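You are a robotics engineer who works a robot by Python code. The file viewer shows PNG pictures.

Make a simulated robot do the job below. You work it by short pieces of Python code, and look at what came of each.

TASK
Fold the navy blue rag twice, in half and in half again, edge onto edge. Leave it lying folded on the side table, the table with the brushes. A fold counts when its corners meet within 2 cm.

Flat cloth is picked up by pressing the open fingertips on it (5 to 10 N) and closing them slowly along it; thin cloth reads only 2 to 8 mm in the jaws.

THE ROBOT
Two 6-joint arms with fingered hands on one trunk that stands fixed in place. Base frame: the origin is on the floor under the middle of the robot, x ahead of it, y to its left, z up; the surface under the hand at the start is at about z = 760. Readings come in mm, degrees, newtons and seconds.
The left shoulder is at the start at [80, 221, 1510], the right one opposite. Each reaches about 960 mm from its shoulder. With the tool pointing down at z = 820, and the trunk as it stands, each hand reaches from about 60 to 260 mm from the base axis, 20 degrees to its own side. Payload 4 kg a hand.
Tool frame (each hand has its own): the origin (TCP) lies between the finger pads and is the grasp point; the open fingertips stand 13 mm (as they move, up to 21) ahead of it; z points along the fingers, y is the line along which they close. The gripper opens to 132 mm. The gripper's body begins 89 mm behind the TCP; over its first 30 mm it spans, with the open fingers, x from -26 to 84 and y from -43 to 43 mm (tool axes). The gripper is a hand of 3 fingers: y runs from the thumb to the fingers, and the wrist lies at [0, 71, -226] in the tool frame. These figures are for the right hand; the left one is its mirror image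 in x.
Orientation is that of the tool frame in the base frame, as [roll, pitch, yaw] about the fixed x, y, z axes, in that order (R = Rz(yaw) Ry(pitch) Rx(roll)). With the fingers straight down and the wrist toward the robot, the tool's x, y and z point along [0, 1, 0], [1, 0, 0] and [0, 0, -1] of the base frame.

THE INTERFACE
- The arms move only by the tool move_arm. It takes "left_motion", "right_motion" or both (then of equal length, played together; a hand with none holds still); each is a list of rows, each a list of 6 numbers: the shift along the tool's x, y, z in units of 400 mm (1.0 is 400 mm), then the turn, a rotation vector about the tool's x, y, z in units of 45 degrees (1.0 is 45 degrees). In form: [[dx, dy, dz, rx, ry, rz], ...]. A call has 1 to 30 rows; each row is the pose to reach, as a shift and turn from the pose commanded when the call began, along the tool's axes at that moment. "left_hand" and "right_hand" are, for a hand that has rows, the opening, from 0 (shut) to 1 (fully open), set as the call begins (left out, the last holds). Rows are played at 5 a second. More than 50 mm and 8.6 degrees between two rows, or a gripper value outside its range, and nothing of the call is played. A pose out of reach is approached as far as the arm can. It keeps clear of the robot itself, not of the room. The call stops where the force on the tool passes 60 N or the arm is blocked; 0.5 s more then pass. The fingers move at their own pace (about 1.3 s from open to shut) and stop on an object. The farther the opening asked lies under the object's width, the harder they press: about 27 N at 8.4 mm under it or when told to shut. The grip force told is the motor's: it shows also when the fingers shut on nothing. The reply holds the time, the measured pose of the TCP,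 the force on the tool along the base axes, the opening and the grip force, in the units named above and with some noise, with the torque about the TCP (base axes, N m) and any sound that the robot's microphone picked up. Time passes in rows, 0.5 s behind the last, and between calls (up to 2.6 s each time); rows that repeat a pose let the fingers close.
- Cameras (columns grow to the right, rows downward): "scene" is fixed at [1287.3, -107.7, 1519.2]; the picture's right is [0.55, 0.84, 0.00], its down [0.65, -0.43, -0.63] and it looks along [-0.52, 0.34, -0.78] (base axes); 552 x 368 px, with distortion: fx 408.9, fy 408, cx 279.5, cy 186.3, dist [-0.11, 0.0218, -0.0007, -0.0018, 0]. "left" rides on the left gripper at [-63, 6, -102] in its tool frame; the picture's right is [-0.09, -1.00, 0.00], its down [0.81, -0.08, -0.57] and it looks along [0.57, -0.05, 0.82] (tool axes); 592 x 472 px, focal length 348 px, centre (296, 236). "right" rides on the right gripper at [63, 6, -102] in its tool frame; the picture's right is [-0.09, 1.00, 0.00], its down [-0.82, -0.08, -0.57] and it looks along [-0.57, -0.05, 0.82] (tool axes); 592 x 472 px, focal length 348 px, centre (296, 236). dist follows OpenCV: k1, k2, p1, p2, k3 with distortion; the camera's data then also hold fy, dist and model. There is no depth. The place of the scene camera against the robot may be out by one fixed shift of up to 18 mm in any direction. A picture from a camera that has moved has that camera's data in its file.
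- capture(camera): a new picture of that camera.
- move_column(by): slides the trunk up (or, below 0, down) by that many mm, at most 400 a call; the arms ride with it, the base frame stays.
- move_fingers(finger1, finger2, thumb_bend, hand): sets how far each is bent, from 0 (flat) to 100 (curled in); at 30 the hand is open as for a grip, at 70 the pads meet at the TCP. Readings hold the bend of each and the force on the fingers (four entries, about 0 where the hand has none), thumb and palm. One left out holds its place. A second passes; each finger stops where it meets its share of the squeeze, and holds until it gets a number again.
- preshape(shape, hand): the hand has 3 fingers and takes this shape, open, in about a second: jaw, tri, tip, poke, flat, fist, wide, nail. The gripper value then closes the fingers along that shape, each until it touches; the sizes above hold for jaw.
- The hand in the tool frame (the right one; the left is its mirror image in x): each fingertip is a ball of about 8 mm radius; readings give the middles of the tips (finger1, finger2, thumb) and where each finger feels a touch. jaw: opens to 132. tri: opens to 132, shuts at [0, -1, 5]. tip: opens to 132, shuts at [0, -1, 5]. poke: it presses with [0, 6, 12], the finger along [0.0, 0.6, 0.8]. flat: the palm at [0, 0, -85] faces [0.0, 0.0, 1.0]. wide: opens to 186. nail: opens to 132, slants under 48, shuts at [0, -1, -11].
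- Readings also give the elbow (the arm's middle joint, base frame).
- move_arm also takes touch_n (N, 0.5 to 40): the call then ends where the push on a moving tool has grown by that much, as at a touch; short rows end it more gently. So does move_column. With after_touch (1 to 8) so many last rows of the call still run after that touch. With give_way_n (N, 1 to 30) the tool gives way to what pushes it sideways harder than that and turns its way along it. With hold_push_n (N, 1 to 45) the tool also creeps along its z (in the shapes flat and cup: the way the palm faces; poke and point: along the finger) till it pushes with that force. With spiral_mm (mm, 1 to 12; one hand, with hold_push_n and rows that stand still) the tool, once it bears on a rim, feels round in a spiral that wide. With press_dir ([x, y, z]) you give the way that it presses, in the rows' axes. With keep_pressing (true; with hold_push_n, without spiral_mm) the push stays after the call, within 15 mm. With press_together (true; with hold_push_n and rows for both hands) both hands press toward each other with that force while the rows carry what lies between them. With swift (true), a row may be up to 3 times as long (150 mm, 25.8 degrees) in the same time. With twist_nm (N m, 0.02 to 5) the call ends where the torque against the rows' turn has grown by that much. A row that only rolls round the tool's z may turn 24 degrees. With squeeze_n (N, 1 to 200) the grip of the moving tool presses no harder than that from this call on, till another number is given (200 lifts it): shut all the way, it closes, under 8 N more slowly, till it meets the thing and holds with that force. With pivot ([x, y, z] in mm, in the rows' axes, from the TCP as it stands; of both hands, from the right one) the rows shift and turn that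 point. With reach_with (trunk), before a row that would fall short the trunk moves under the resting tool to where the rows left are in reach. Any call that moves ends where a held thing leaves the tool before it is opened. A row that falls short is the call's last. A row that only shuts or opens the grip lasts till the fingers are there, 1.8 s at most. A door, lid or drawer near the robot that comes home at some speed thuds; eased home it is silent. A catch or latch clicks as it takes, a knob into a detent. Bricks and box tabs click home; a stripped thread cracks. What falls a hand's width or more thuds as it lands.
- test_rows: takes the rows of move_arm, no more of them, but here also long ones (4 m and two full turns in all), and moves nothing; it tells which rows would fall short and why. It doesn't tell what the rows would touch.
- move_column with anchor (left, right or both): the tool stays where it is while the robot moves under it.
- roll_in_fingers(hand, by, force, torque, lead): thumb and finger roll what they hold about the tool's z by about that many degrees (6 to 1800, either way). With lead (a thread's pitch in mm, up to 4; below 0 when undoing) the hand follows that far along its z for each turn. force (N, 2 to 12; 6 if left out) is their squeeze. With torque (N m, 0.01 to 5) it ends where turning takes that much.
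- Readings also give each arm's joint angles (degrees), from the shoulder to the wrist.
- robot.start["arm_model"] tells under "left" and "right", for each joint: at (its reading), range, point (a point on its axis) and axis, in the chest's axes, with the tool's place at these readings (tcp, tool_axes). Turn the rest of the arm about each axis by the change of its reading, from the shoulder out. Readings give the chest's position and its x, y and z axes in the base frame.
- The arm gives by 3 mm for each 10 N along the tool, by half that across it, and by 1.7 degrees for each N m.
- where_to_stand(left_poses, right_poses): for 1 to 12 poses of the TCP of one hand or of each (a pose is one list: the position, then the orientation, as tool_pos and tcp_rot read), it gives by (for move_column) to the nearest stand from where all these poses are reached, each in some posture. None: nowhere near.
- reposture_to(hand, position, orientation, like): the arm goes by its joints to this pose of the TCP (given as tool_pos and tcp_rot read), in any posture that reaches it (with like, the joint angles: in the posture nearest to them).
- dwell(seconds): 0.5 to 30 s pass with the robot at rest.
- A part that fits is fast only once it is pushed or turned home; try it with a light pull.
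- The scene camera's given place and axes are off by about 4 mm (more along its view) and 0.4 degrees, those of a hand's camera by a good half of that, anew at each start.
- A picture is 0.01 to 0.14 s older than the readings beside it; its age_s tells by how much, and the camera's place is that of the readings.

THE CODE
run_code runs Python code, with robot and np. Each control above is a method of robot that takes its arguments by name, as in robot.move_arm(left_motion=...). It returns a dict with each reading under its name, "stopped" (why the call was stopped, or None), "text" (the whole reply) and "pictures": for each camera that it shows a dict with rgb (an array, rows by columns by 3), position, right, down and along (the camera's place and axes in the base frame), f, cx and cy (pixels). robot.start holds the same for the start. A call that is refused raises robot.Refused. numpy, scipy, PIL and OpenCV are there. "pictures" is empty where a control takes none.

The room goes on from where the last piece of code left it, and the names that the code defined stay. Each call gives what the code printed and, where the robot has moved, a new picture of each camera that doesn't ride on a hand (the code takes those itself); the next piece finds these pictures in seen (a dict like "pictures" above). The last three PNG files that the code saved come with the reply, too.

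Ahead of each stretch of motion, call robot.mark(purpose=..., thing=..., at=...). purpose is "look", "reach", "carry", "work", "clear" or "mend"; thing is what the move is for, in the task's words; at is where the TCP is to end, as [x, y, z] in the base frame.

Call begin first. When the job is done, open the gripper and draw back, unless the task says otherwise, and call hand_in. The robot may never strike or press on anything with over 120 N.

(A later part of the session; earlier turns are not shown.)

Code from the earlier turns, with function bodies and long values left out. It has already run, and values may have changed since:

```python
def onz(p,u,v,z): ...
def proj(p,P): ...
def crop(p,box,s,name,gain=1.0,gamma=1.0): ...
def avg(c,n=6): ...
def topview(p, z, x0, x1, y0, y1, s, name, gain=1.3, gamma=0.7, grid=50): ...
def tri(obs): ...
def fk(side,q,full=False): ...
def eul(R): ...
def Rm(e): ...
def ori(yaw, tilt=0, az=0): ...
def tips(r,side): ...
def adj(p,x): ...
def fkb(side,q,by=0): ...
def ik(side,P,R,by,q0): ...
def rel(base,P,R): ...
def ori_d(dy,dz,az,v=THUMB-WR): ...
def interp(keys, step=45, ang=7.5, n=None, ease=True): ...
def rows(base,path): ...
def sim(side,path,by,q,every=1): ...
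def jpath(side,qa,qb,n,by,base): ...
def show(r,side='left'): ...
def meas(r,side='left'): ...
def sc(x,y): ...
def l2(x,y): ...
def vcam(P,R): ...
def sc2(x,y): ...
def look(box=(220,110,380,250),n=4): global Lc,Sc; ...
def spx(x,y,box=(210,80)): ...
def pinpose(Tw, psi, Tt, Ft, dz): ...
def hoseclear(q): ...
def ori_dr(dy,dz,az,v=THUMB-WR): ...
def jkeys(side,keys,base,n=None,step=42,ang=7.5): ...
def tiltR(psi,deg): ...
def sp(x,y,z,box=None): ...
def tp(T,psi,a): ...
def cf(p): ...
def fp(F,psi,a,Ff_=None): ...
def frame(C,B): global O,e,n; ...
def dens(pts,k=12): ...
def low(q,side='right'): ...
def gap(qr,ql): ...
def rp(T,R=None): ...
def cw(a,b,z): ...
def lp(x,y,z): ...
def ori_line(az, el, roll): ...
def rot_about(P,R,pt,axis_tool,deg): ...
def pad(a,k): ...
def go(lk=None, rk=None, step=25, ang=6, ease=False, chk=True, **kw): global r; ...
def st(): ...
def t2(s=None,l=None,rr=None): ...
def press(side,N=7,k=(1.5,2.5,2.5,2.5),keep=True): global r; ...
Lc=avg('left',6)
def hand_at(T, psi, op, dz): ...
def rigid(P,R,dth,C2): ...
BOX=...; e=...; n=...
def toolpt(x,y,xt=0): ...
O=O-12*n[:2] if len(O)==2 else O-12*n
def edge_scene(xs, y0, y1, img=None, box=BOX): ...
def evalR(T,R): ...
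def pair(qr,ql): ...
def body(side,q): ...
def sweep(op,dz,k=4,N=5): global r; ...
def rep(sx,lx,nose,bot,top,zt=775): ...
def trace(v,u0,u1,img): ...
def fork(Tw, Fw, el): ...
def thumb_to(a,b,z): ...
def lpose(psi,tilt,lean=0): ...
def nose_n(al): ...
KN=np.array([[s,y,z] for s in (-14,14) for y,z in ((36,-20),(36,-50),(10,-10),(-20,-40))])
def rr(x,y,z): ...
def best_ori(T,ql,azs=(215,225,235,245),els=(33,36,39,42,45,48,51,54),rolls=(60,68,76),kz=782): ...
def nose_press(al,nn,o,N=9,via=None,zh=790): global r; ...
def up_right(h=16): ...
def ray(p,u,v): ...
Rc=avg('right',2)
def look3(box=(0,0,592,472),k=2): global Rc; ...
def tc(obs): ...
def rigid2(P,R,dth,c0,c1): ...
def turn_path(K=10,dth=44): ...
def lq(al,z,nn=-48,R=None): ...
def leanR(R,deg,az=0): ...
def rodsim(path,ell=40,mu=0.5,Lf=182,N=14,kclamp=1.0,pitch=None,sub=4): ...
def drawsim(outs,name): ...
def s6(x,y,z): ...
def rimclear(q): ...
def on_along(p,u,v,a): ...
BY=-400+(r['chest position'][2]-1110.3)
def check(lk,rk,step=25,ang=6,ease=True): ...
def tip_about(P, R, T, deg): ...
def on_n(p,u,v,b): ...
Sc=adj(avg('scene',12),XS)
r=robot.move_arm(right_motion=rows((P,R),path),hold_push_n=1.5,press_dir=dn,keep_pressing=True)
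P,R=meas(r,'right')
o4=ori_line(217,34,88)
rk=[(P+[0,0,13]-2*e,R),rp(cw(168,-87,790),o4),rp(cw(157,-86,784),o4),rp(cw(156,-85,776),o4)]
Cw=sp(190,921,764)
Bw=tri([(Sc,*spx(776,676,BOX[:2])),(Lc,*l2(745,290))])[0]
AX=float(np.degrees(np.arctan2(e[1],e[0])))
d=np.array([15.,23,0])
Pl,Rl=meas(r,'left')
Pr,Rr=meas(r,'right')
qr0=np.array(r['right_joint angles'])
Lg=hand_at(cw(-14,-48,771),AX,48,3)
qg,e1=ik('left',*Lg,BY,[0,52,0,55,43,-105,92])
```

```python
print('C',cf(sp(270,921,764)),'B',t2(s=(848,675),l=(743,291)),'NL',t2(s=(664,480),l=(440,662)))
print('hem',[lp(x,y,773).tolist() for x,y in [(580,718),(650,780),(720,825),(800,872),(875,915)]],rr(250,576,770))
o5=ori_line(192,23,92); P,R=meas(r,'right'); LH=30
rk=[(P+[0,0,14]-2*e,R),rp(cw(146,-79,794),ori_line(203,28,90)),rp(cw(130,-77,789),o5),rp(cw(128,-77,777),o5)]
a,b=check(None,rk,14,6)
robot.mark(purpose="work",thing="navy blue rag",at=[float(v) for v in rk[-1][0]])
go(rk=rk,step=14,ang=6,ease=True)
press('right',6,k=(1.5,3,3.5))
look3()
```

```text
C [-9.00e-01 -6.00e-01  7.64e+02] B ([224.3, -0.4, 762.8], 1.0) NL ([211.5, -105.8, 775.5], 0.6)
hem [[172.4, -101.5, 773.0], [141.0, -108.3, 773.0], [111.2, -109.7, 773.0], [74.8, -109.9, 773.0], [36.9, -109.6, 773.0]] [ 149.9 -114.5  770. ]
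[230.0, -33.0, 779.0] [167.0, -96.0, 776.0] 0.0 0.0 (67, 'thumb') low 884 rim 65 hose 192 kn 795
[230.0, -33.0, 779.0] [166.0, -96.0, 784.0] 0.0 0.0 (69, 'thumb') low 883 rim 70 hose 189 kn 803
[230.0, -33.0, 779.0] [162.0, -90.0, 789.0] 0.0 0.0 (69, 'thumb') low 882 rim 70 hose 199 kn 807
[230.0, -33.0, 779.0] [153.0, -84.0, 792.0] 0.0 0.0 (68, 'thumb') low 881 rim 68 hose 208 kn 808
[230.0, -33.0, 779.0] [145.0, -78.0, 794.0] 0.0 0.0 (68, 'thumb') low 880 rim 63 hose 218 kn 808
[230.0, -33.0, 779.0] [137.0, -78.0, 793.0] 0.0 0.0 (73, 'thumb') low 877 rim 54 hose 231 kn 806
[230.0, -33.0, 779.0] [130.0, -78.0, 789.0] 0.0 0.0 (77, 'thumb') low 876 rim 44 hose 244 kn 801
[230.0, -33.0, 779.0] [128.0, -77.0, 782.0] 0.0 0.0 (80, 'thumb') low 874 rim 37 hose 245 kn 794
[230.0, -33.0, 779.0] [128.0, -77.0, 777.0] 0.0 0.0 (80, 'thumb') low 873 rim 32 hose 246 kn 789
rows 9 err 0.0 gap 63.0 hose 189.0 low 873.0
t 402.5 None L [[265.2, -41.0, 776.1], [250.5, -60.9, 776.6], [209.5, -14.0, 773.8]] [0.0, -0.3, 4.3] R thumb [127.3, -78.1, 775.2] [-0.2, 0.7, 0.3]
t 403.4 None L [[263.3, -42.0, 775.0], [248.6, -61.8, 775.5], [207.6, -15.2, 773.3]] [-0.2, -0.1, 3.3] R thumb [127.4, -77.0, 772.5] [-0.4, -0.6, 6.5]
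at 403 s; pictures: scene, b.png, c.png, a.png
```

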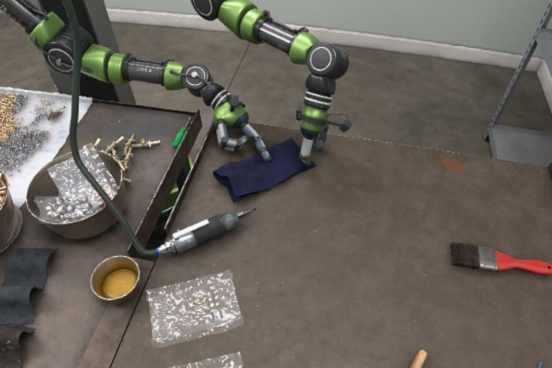

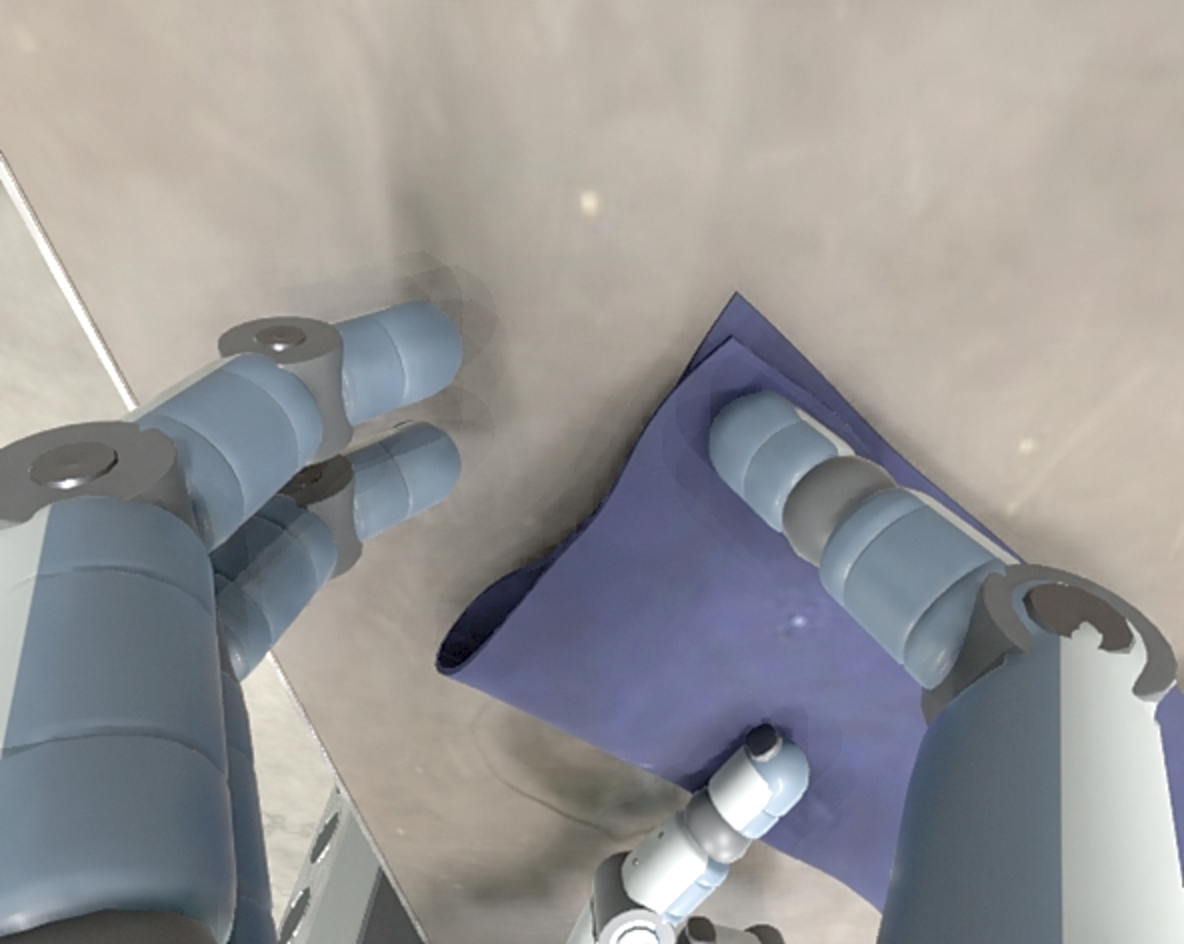

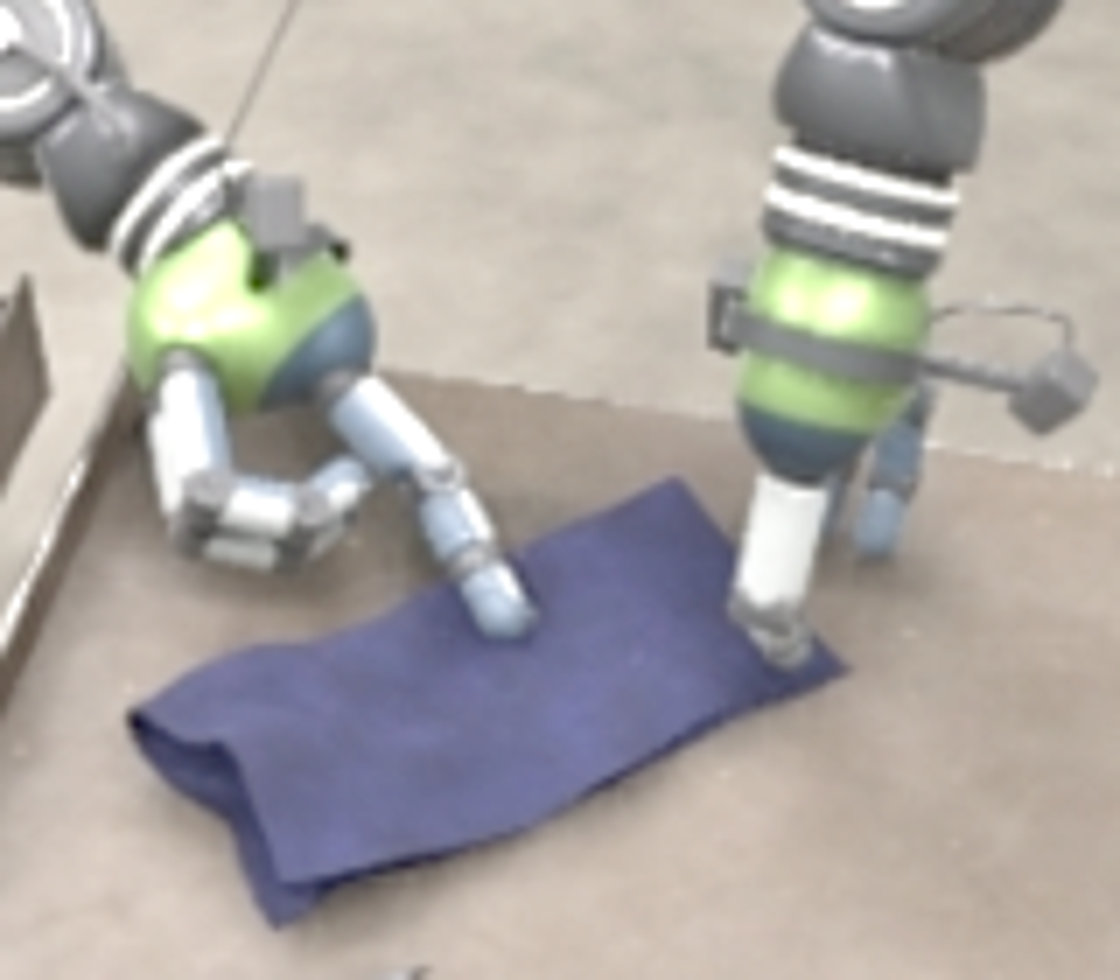

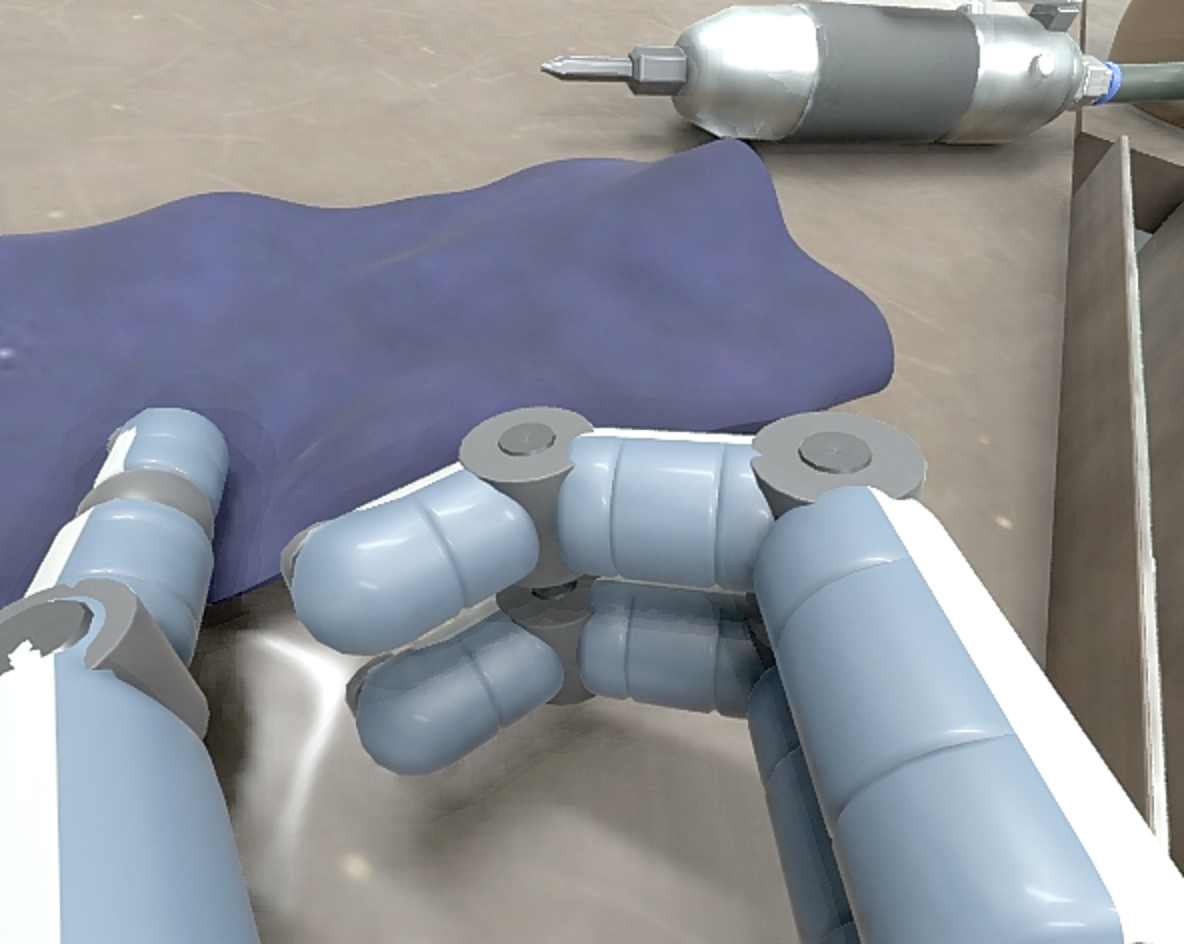

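```python
import inspect
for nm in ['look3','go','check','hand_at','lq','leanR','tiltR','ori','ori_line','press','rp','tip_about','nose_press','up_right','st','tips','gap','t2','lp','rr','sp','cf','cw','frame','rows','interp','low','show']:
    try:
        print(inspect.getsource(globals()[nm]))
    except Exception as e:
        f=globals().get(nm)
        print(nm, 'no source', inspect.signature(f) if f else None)
look3()
```

```text
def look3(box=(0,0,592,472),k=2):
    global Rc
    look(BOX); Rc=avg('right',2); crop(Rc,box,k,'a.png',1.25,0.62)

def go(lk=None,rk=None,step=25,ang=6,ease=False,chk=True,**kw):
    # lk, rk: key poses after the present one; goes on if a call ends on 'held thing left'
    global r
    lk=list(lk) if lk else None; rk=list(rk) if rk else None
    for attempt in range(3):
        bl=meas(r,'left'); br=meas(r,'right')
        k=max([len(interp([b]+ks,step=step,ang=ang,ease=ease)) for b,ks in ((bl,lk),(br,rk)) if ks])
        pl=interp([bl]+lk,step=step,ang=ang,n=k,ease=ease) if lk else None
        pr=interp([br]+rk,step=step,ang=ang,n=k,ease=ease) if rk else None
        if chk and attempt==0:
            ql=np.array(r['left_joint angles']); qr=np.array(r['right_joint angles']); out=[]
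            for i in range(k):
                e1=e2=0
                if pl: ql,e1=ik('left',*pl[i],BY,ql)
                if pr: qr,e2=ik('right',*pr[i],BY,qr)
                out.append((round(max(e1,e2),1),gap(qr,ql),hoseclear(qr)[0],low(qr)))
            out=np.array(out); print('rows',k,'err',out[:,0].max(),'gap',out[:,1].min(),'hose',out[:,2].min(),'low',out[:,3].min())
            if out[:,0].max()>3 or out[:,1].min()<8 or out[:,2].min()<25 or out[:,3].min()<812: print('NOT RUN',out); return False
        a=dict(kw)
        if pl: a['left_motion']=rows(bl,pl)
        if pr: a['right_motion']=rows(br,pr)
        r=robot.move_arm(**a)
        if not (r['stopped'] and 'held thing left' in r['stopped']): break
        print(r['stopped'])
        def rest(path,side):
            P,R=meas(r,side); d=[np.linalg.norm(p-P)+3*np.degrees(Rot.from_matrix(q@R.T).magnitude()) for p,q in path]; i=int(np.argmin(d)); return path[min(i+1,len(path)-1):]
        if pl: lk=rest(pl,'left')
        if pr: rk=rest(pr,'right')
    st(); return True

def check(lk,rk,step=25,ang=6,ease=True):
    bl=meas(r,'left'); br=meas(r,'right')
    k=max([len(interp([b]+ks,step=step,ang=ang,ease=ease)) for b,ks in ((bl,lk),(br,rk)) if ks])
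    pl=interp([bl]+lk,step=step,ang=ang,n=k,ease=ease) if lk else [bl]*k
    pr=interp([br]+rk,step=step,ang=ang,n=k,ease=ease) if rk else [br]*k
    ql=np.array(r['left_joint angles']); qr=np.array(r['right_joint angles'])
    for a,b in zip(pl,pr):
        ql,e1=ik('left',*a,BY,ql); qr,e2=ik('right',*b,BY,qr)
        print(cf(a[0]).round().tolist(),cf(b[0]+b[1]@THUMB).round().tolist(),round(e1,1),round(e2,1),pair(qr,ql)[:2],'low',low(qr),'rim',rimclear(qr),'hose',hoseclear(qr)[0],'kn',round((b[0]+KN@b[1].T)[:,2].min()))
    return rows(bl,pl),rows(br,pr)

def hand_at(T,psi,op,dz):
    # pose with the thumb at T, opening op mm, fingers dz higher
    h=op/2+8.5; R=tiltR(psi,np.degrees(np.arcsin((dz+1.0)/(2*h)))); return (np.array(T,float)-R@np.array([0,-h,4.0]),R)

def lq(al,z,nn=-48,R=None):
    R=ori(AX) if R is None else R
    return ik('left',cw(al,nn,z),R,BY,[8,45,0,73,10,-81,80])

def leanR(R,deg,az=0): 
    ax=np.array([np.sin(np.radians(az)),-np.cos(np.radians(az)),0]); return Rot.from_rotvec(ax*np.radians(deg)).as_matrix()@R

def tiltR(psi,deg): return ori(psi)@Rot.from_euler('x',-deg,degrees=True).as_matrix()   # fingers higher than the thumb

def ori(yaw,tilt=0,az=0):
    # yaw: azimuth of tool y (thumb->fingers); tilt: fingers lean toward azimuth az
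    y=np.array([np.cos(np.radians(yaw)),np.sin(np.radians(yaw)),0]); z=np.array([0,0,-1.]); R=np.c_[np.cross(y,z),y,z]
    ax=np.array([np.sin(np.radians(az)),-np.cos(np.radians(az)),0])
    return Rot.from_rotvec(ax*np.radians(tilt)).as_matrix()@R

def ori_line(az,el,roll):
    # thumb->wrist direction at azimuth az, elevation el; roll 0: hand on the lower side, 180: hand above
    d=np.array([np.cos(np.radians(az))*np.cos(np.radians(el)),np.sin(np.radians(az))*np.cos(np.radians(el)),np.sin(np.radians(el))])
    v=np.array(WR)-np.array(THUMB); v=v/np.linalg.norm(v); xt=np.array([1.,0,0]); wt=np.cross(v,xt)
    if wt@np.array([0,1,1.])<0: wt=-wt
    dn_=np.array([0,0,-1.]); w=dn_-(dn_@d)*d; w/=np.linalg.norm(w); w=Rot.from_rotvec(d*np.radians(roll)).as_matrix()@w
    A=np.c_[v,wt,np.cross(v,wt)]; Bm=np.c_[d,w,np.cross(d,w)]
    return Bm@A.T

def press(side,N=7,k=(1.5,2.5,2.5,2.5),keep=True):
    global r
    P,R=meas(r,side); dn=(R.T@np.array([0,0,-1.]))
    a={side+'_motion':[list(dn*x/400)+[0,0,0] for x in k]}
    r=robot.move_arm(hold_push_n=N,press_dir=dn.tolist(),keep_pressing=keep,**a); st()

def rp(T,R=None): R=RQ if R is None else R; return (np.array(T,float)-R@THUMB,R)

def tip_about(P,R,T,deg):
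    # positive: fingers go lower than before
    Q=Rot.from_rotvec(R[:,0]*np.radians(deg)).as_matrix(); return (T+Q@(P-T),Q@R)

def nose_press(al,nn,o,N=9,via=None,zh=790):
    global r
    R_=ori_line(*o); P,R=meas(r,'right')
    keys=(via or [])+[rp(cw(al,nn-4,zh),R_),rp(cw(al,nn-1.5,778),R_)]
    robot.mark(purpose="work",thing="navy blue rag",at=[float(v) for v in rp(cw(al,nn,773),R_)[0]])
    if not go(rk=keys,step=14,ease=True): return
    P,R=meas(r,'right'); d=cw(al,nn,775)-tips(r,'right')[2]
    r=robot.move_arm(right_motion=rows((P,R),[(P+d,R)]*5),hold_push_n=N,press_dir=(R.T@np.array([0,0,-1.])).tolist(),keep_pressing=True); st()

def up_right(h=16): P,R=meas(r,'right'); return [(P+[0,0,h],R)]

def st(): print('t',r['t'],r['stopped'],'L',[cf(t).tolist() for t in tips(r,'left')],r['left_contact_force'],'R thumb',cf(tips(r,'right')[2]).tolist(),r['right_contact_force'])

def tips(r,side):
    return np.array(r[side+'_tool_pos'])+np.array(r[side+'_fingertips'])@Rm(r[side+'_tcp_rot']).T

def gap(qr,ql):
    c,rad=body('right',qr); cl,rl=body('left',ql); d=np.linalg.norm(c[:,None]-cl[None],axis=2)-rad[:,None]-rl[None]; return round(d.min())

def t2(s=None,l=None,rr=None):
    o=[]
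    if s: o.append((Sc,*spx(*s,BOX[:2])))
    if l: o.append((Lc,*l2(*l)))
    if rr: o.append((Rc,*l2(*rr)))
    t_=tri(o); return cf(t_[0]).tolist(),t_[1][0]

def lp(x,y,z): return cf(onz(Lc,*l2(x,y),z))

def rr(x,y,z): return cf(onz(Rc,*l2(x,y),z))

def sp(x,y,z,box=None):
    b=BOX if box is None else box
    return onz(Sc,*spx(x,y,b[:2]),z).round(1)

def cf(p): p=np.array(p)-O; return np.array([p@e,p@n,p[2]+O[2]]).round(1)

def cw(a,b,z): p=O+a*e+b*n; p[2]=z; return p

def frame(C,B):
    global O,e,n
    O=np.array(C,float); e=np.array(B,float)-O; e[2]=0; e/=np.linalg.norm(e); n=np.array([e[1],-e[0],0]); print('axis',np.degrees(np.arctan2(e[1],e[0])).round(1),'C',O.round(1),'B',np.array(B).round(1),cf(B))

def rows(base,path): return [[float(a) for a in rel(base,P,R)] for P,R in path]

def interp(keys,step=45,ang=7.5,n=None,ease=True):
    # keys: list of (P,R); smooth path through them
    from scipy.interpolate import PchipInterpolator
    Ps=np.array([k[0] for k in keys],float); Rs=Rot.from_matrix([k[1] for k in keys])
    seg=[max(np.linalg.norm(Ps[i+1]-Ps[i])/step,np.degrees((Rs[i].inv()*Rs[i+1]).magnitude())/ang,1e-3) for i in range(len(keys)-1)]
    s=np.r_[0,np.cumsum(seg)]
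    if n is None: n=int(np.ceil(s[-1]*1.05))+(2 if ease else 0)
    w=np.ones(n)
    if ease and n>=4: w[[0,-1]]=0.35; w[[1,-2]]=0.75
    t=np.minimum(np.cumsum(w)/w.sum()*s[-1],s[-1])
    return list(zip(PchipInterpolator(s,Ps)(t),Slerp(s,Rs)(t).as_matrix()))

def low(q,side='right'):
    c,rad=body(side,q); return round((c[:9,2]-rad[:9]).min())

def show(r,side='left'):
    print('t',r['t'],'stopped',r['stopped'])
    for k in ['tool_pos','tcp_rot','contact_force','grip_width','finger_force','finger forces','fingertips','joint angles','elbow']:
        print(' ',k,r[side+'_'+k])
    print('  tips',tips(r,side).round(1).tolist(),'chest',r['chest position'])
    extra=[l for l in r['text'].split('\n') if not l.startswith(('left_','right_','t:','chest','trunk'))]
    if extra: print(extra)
at 403 s; pictures: b.png, c.png, a.png
```

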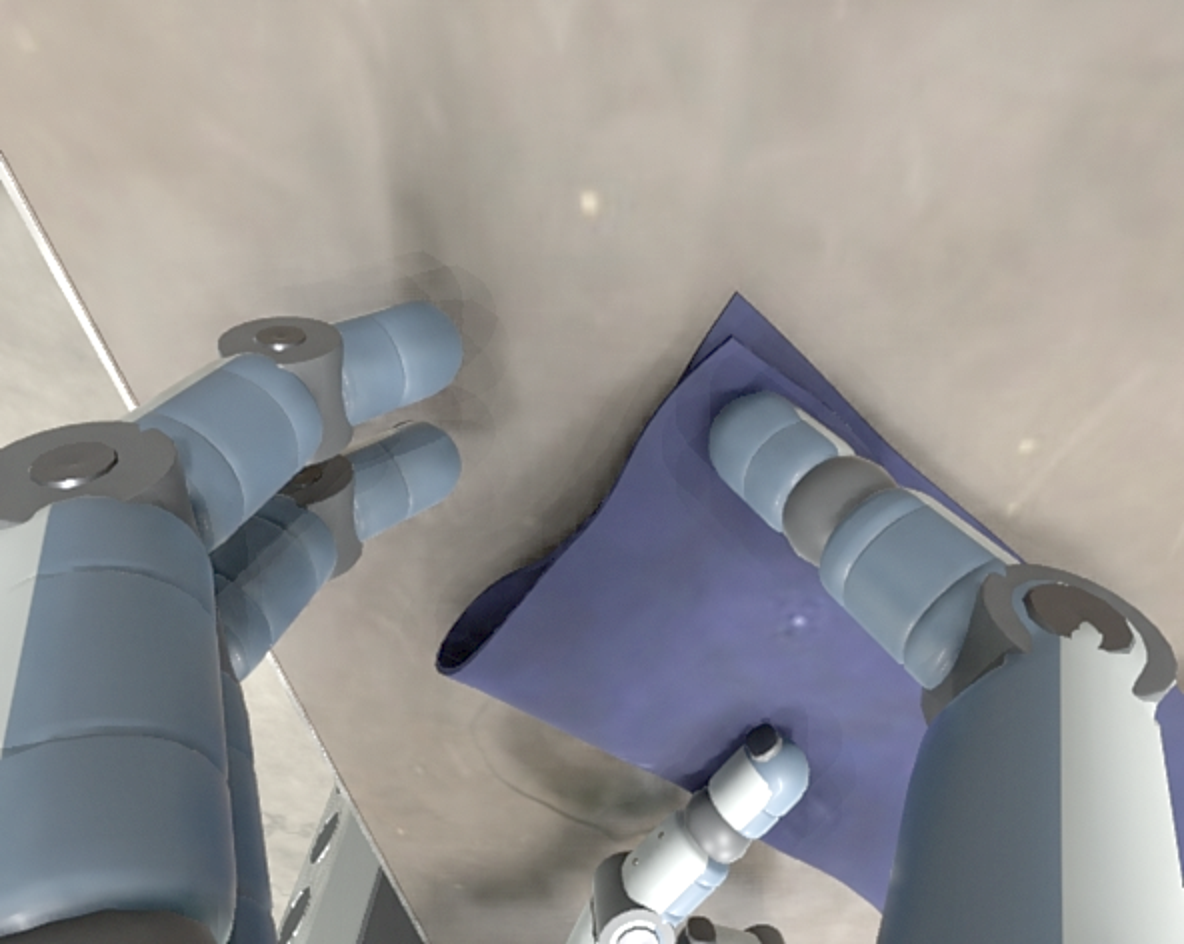

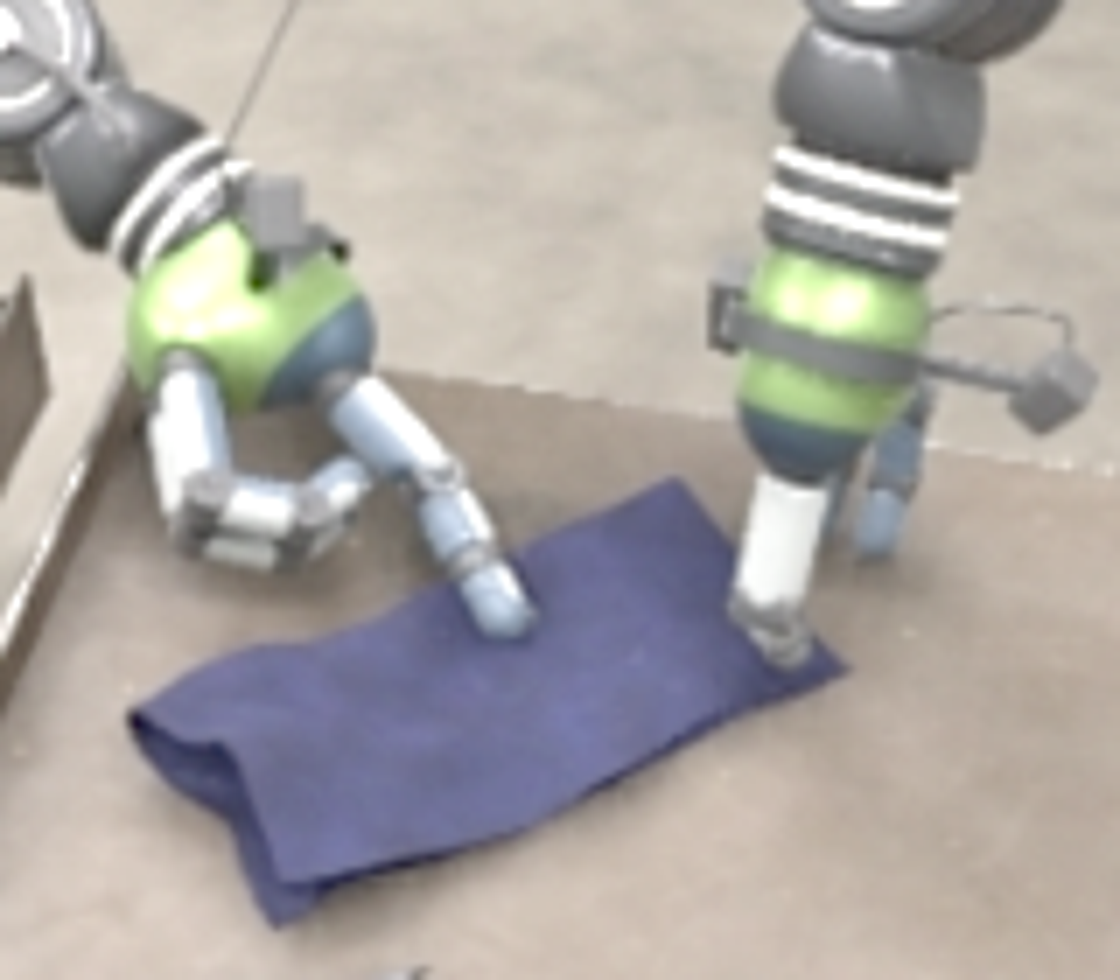

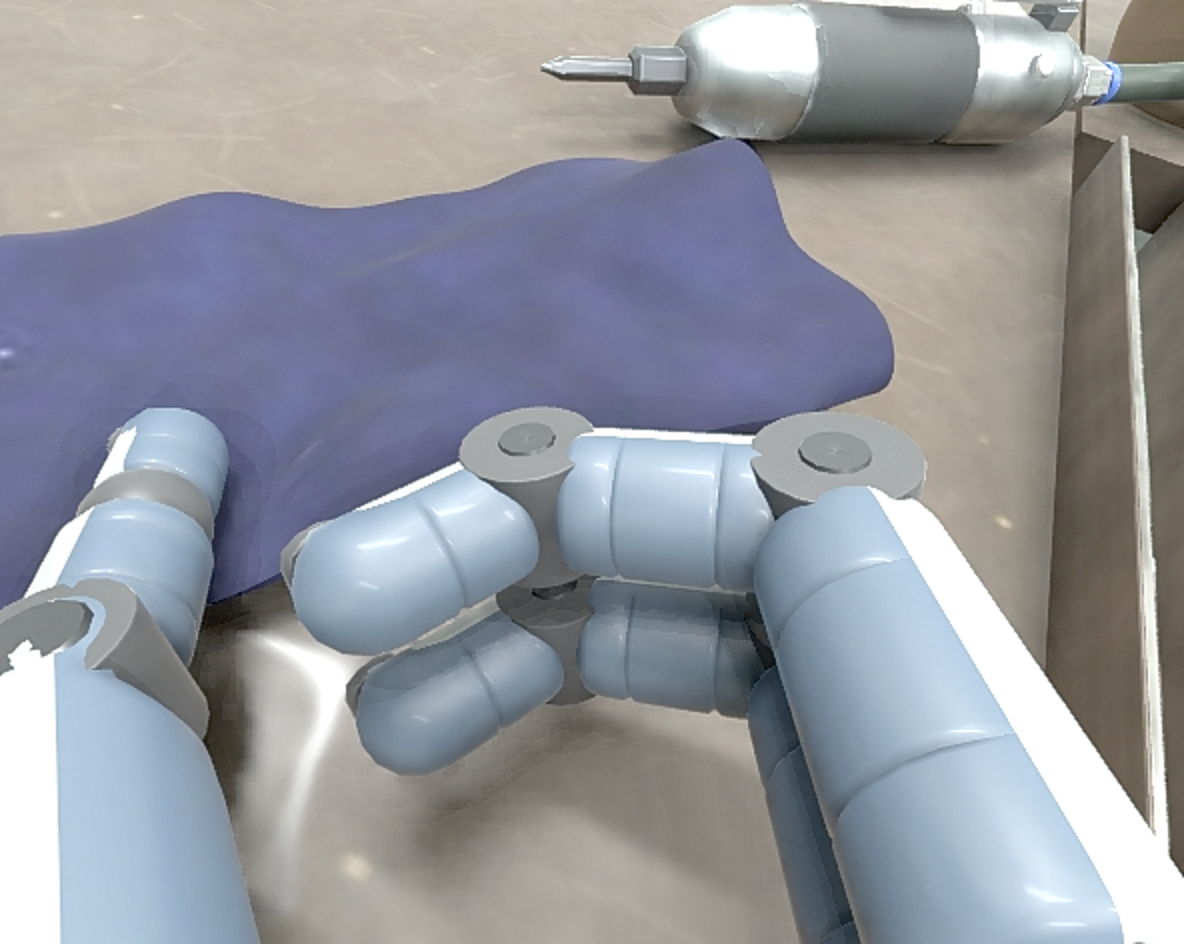

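```python
st(); show(r,'left'); show(r,'right')
P,R=meas(r,'left')
print(cf(P), AX, LH)
Hv=hand_at(cw(-15,-50,800),AX,48,3)
print(cf(Hv[0]))
Rm1=ori((123+AX)/2)
lk=[(P+[0,0,25],R),(cw(175,-38,825),ori(114)),(cw(80,-42,835),ori(95)),(Hv[0]+[0,0,12]+8*e,Hv[1]),Hv]
_=check(lk,None,step=30,ang=7)
```

```text
t 403.4 None L [[263.3, -42.0, 775.0], [248.6, -61.8, 775.5], [207.6, -15.2, 773.3]] [-0.2, -0.1, 3.3] R thumb [127.4, -77.0, 772.5] [-0.4, -0.6, 6.5]
t 403.4 stopped None
  tool_pos [752.0, 359.8, 778.4]
  tcp_rot [176.4, -0.2, -146.6]
  contact_force [-0.2, -0.1, 3.3]
  grip_width 45.2
  finger_force 0.0
  finger forces [0.1, 0.0, 0.0, 0.0, 0.0, 0.1]
  fingertips [[-12.3, 29.9, 5.2], [12.4, 30.1, 4.8], [-0.3, -30.7, 3.2]]
  joint angles [16.2, 53.9, 0.0, 35.0, 35.4, -79.1, 103.3]
  elbow [393.0, 310.2, 1055.3]
  tips [[745.7, 391.7, 775.0], [724.9, 378.3, 775.5], [769.0, 334.5, 773.3]] chest [3.1, 2.6, 1245.3]
["right joints allow a turn about the tool's z of: [10.0, -80.0]"]
t 403.4 stopped None
  tool_pos [676.5, 190.7, 790.9]
  tcp_rot [142.6, -67.2, 17.7]
  contact_force [-0.4, -0.6, 6.5]
  grip_width 57.5
  finger_force 0.1
  finger forces [0.0, 0.0, 0.0, 0.0, 0.0, 0.0]
  fingertips [[11.7, -21.4, -43.9], [-11.8, -21.8, -43.7], [0.6, -74.5, 4.5]]
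  joint angles [-48.7, 31.8, 0.0, 53.1, -54.4, -32.3, 152.5]
  elbow [235.3, -51.7, 946.5]
  tips [[648.3, 227.5, 810.2], [639.9, 225.1, 788.3], [702.4, 258.2, 772.5]] chest [3.1, 2.6, 1245.3]
["right joints allow a turn about the tool's z of: [10.0, -80.0]"]
[231.8 -33.7 778.4] 86.50265937012229 30
[ 17.2 -50.  806. ]
[232.0, -34.0, 790.0] [128.0, -78.0, 772.0] 0.0 0.0 (82, 'thumb') low 871 rim 26 hose 247 kn 783
[231.0, -34.0, 806.0] [128.0, -78.0, 772.0] 0.0 0.0 (84, 'thumb') low 871 rim 26 hose 247 kn 783
[208.0, -36.0, 818.0] [128.0, -78.0, 772.0] 0.0 0.0 (69, 'thumb') low 871 rim 26 hose 247 kn 783
[175.0, -38.0, 825.0] [128.0, -78.0, 772.0] 0.0 0.0 (55, 'thumb') low 871 rim 26 hose 247 kn 783
[148.0, -39.0, 829.0] [128.0, -78.0, 772.0] 0.0 0.0 (46, 'thumb') low 871 rim 26 hose 247 kn 783
[120.0, -40.0, 833.0] [128.0, -78.0, 772.0] 0.0 0.0 (36, 'thumb') low 871 rim 26 hose 247 kn 783
[93.0, -41.0, 835.0] [128.0, -78.0, 772.0] 0.0 0.0 (35, 'thumb') low 871 rim 26 hose 247 kn 783
[65.0, -44.0, 834.0] [128.0, -78.0, 772.0] 0.0 0.0 (42, 'thumb') low 871 rim 26 hose 247 kn 783
[38.0, -49.0, 825.0] [128.0, -78.0, 772.0] 0.0 0.0 (35, 'fa6') low 871 rim 26 hose 247 kn 783
[22.0, -50.0, 815.0] [128.0, -78.0, 772.0] 0.0 0.0 (31, 'fa6') low 871 rim 26 hose 247 kn 783
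[17.0, -50.0, 806.0] [128.0, -78.0, 772.0] 0.0 0.0 (30, 'fa6') low 871 rim 26 hose 247 kn 783
at 403 s; pictures: none, as the robot has not moved
```

```python
P,R=meas(r,'left')
Hv=hand_at(cw(-15,-50,806),AX,48,3)
lk=[(P+[0,0,25],R),(cw(175,-38,825),ori(114)),(cw(80,-42,836),ori(95)),(Hv[0]+[0,0,12]+8*e,Hv[1]),Hv]
robot.mark(purpose="reach",thing="navy blue rag",at=[float(v) for v in Hv[0]])
go(lk=lk,step=30,ang=7,ease=True,left_hand=49/132)
LH=32
look3()
```

```text
rows 11 err 0.0 gap 31.0 hose 249.0 low 869.0
t 406.8 None L [[49.8, -39.2, 807.8], [49.3, -62.8, 807.4], [-16.0, -50.8, 804.1]] [0.4, 0.1, 0.2] R thumb [127.2, -76.9, 772.4] [-0.4, -0.9, 7.0]
at 407 s; pictures: scene, b.png, c.png, a.png
```

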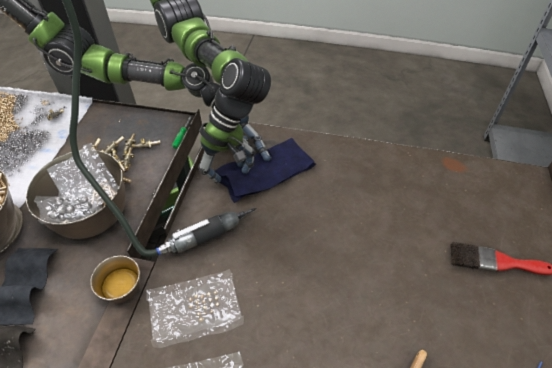

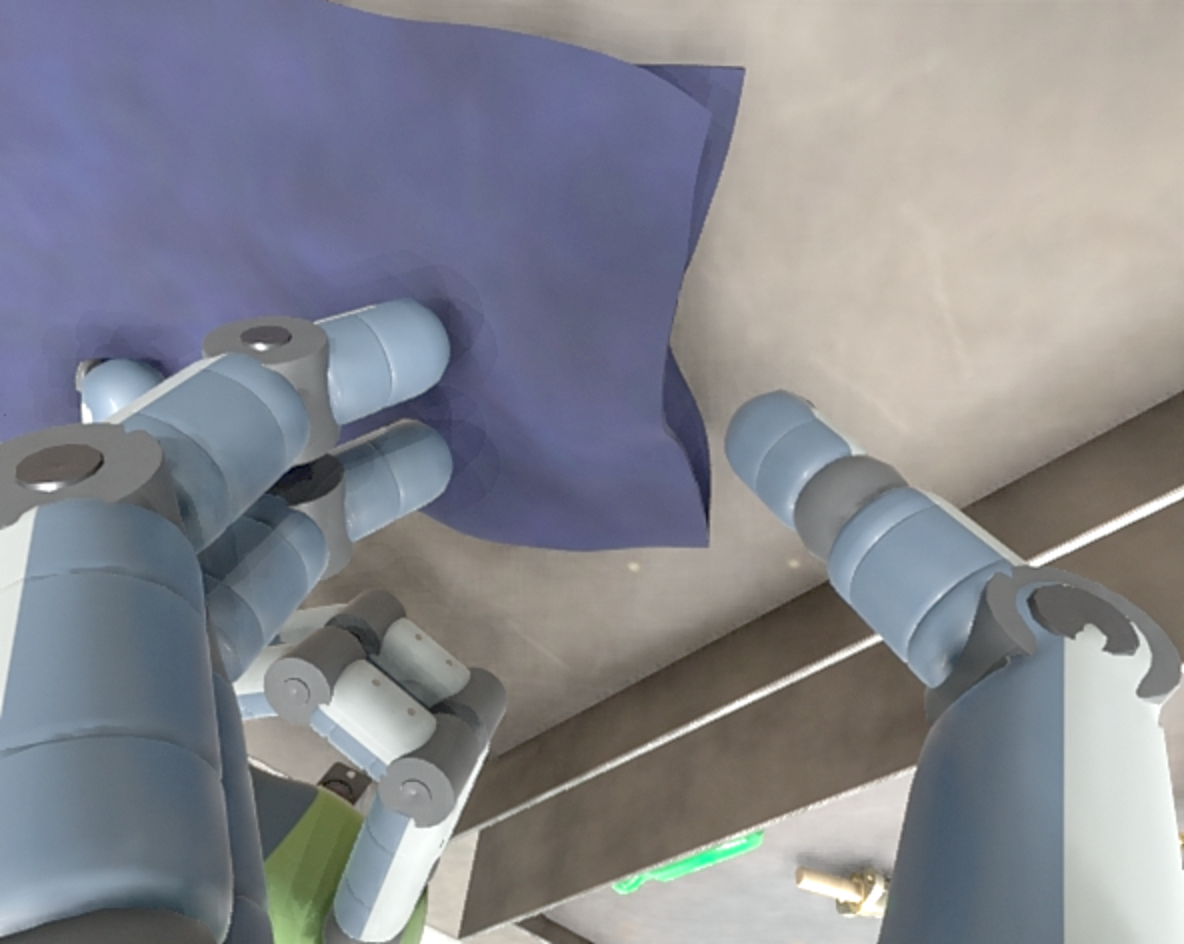

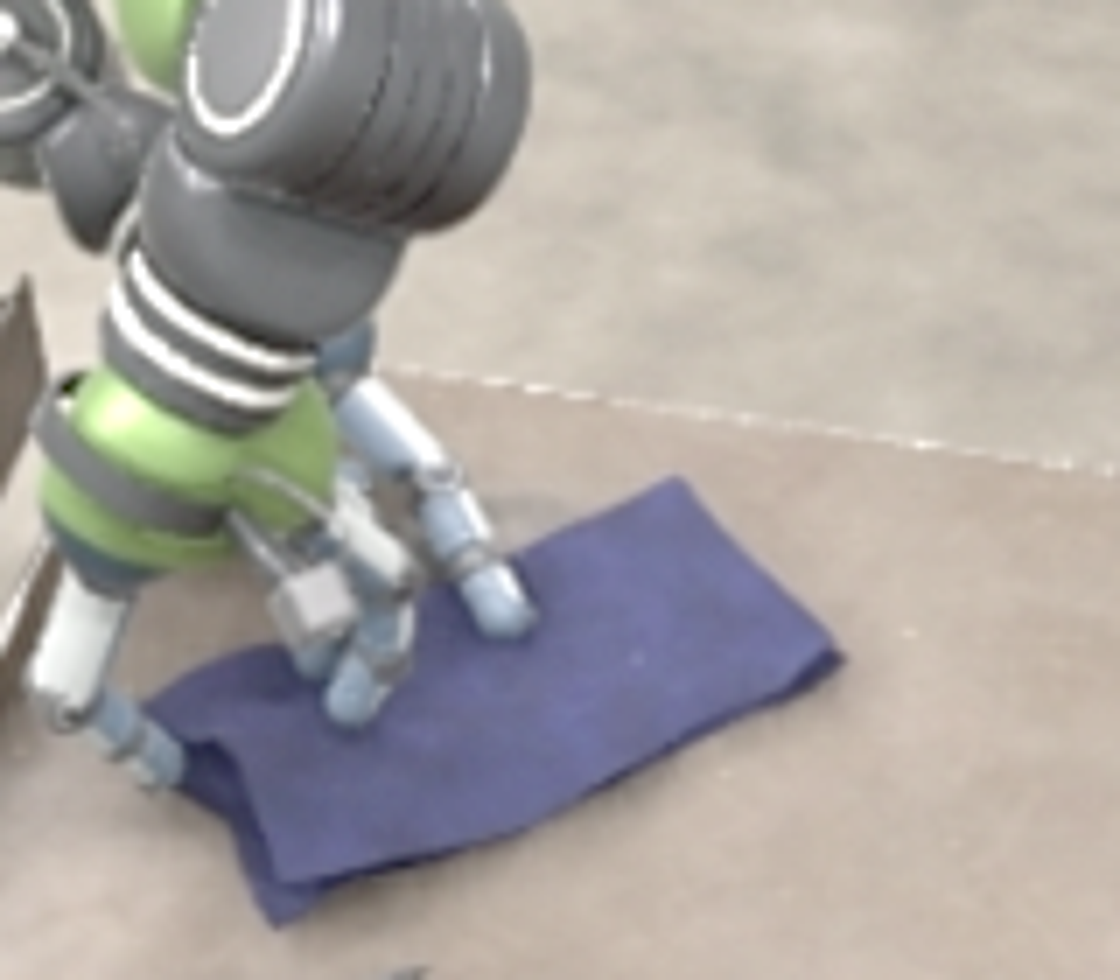

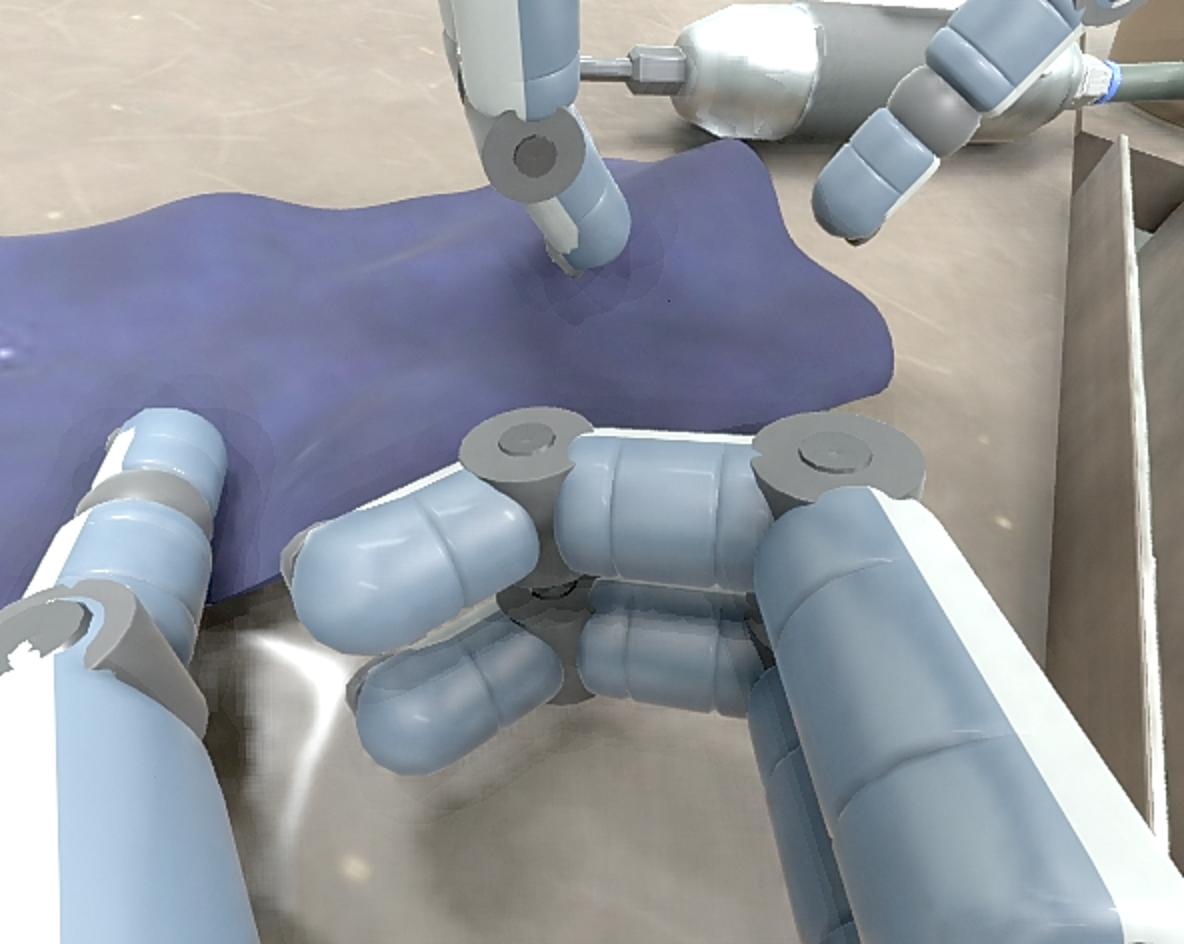

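```python
print('C',t2(s=(277,927),l=(745,68)))
print('D',t2(s=(277,882),l=(708,112)))
print('NR',t2(l=(708,547),rr=(892,372)))
print('ridge',t2(l=(665,420),rr=(745,141)), t2(l=(665,400),s=(228,745)))
for z in (763,770,778):
    print(z,[lp(*p,z).tolist() for p in [(712,190),(684,275),(672,345),(700,410),(710,470)]])
print('B',cf(sp(847,660,762)),'A',cf(sp(835,642,772)),'NL',cf(sp(678,477,776)))
```

```text
C ([-1.9, 3.8, 766.8], 1.5)
D ([3.6, -2.6, 779.9], 0.4)
NR ([-11.6, -88.7, 789.1], 1.0)
ridge ([8.2, -41.3, 813.4], 3.7) ([6.0, -40.0, 810.5], 1.4)
763 [[-1.7, -18.7, 763.0], [0.9, -36.5, 763.0], [0.9, -52.9, 763.0], [-8.4, -68.9, 763.0], [-14.1, -85.9, 763.0]]
770 [[-0.9, -17.2, 770.0], [1.6, -34.1, 770.0], [1.6, -49.8, 770.0], [-7.3, -65.0, 770.0], [-12.7, -81.2, 770.0]]
778 [[-0.0, -15.5, 778.0], [2.4, -31.4, 778.0], [2.4, -46.2, 778.0], [-6.0, -60.5, 778.0], [-11.1, -75.8, 778.0]]
B [228.7  -6.2 762. ] A [224.1  -8.2 772. ] NL [ 216.2 -103.5  776. ]
at 407 s; pictures: none, as the robot has not moved
```

```python
def rn(x,y,nn,cam=None):
    cam=Rc if cam is None else cam
    o,d=ray(cam,*l2(x,y)); s=(nn-(o-O)@n)/(d@n); return cf(o+s*d)
for p in [(745,141),(660,160),(590,158),(490,185),(340,208),(230,192),(100,222),(0,237)]:
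    print(p,[rn(*p,nn).tolist() for nn in (-55,-40,-25,-10)])
print(cf(Rc['position']),cf(Lc['position']))
for p in [(232,818),(250,880),(190,795)]:
    print(p,[cf(sp(*p,z)).tolist() for z in (763,772,781,790)])
crop(Lc,(280,10,420,300),4,'b.png',1.6,0.55)
```

```text
(745, 141) [[21.0, -55.0, 820.6], [11.5, -40.0, 812.3], [2.1, -25.0, 804.1], [-7.4, -10.0, 795.8]]
(660, 160) [[37.4, -55.0, 816.9], [30.1, -40.0, 808.2], [22.8, -25.0, 799.4], [15.5, -10.0, 790.7]]
(590, 158) [[51.1, -55.0, 817.4], [45.7, -40.0, 808.7], [40.2, -25.0, 800.1], [34.7, -10.0, 791.4]]
(490, 185) [[69.1, -55.0, 812.5], [66.0, -40.0, 803.1], [62.9, -25.0, 793.8], [59.8, -10.0, 784.5]]
(340, 208) [[95.1, -55.0, 808.6], [95.4, -40.0, 798.8], [95.7, -25.0, 788.9], [96.0, -10.0, 779.1]]
(230, 192) [[111.6, -55.0, 812.0], [114.1, -40.0, 802.6], [116.6, -25.0, 793.2], [119.0, -10.0, 783.8]]
(100, 222) [[131.7, -55.0, 807.2], [136.8, -40.0, 797.2], [142.0, -25.0, 787.1], [147.1, -10.0, 777.1]]
(0, 237) [[146.1, -55.0, 805.0], [153.1, -40.0, 794.7], [160.2, -25.0, 784.4], [167.2, -10.0, 774.1]]
[  92.7 -168.6  883.2] [ 15.3  13.5 911.2]
(232, 818) [[7.1, -47.2, 763.0], [4.8, -40.2, 772.0], [2.4, -33.2, 781.0], [0.0, -26.1, 790.0]]
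(250, 880) [[1.0, -20.1, 763.0], [-1.3, -13.4, 772.0], [-3.6, -6.7, 781.0], [-5.9, 0.1, 790.0]]
(190, 795) [[-1.1, -63.6, 763.0], [-3.3, -56.3, 772.0], [-5.6, -49.0, 781.0], [-7.9, -41.8, 790.0]]
at 407 s; pictures: b.png
```

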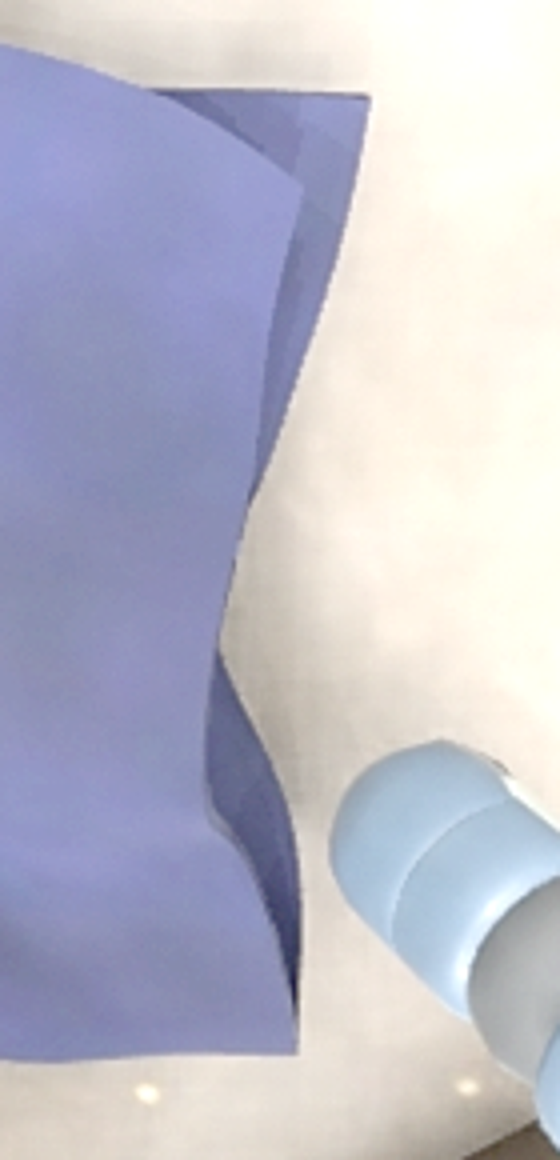

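```python
P,R=meas(r,'left')
G1=hand_at(cw(-15,-47,788),AX,48,3); G2=hand_at(cw(-15,-46,775),AX,48,3)
robot.mark(purpose="reach",thing="navy blue rag",at=[float(v) for v in hand_at(cw(-15,-46,770),AX,48,3)[0]])
go(lk=[G1,G2],step=10,ease=True)
press('left',4,k=(1.5,3,4,4,4),keep=True)
look3()
```

```text
rows 6 err 0.0 gap 31.0 hose 249.0 low 869.0
t 408.3 None L [[52.2, -34.3, 777.5], [51.7, -57.9, 777.1], [-13.7, -45.9, 774.6]] [0.0, -0.2, 0.9] R thumb [127.2, -76.9, 772.4] [0.5, 0.3, 5.6]
t 409.8 None L [[50.9, -34.1, 774.6], [50.4, -57.7, 774.2], [-14.5, -46.0, 771.7]] [-0.3, -0.5, 4.6] R thumb [127.8, -77.7, 772.2] [-1.6, -0.6, 6.7]
at 410 s; pictures: scene, b.png, c.png, a.png
```

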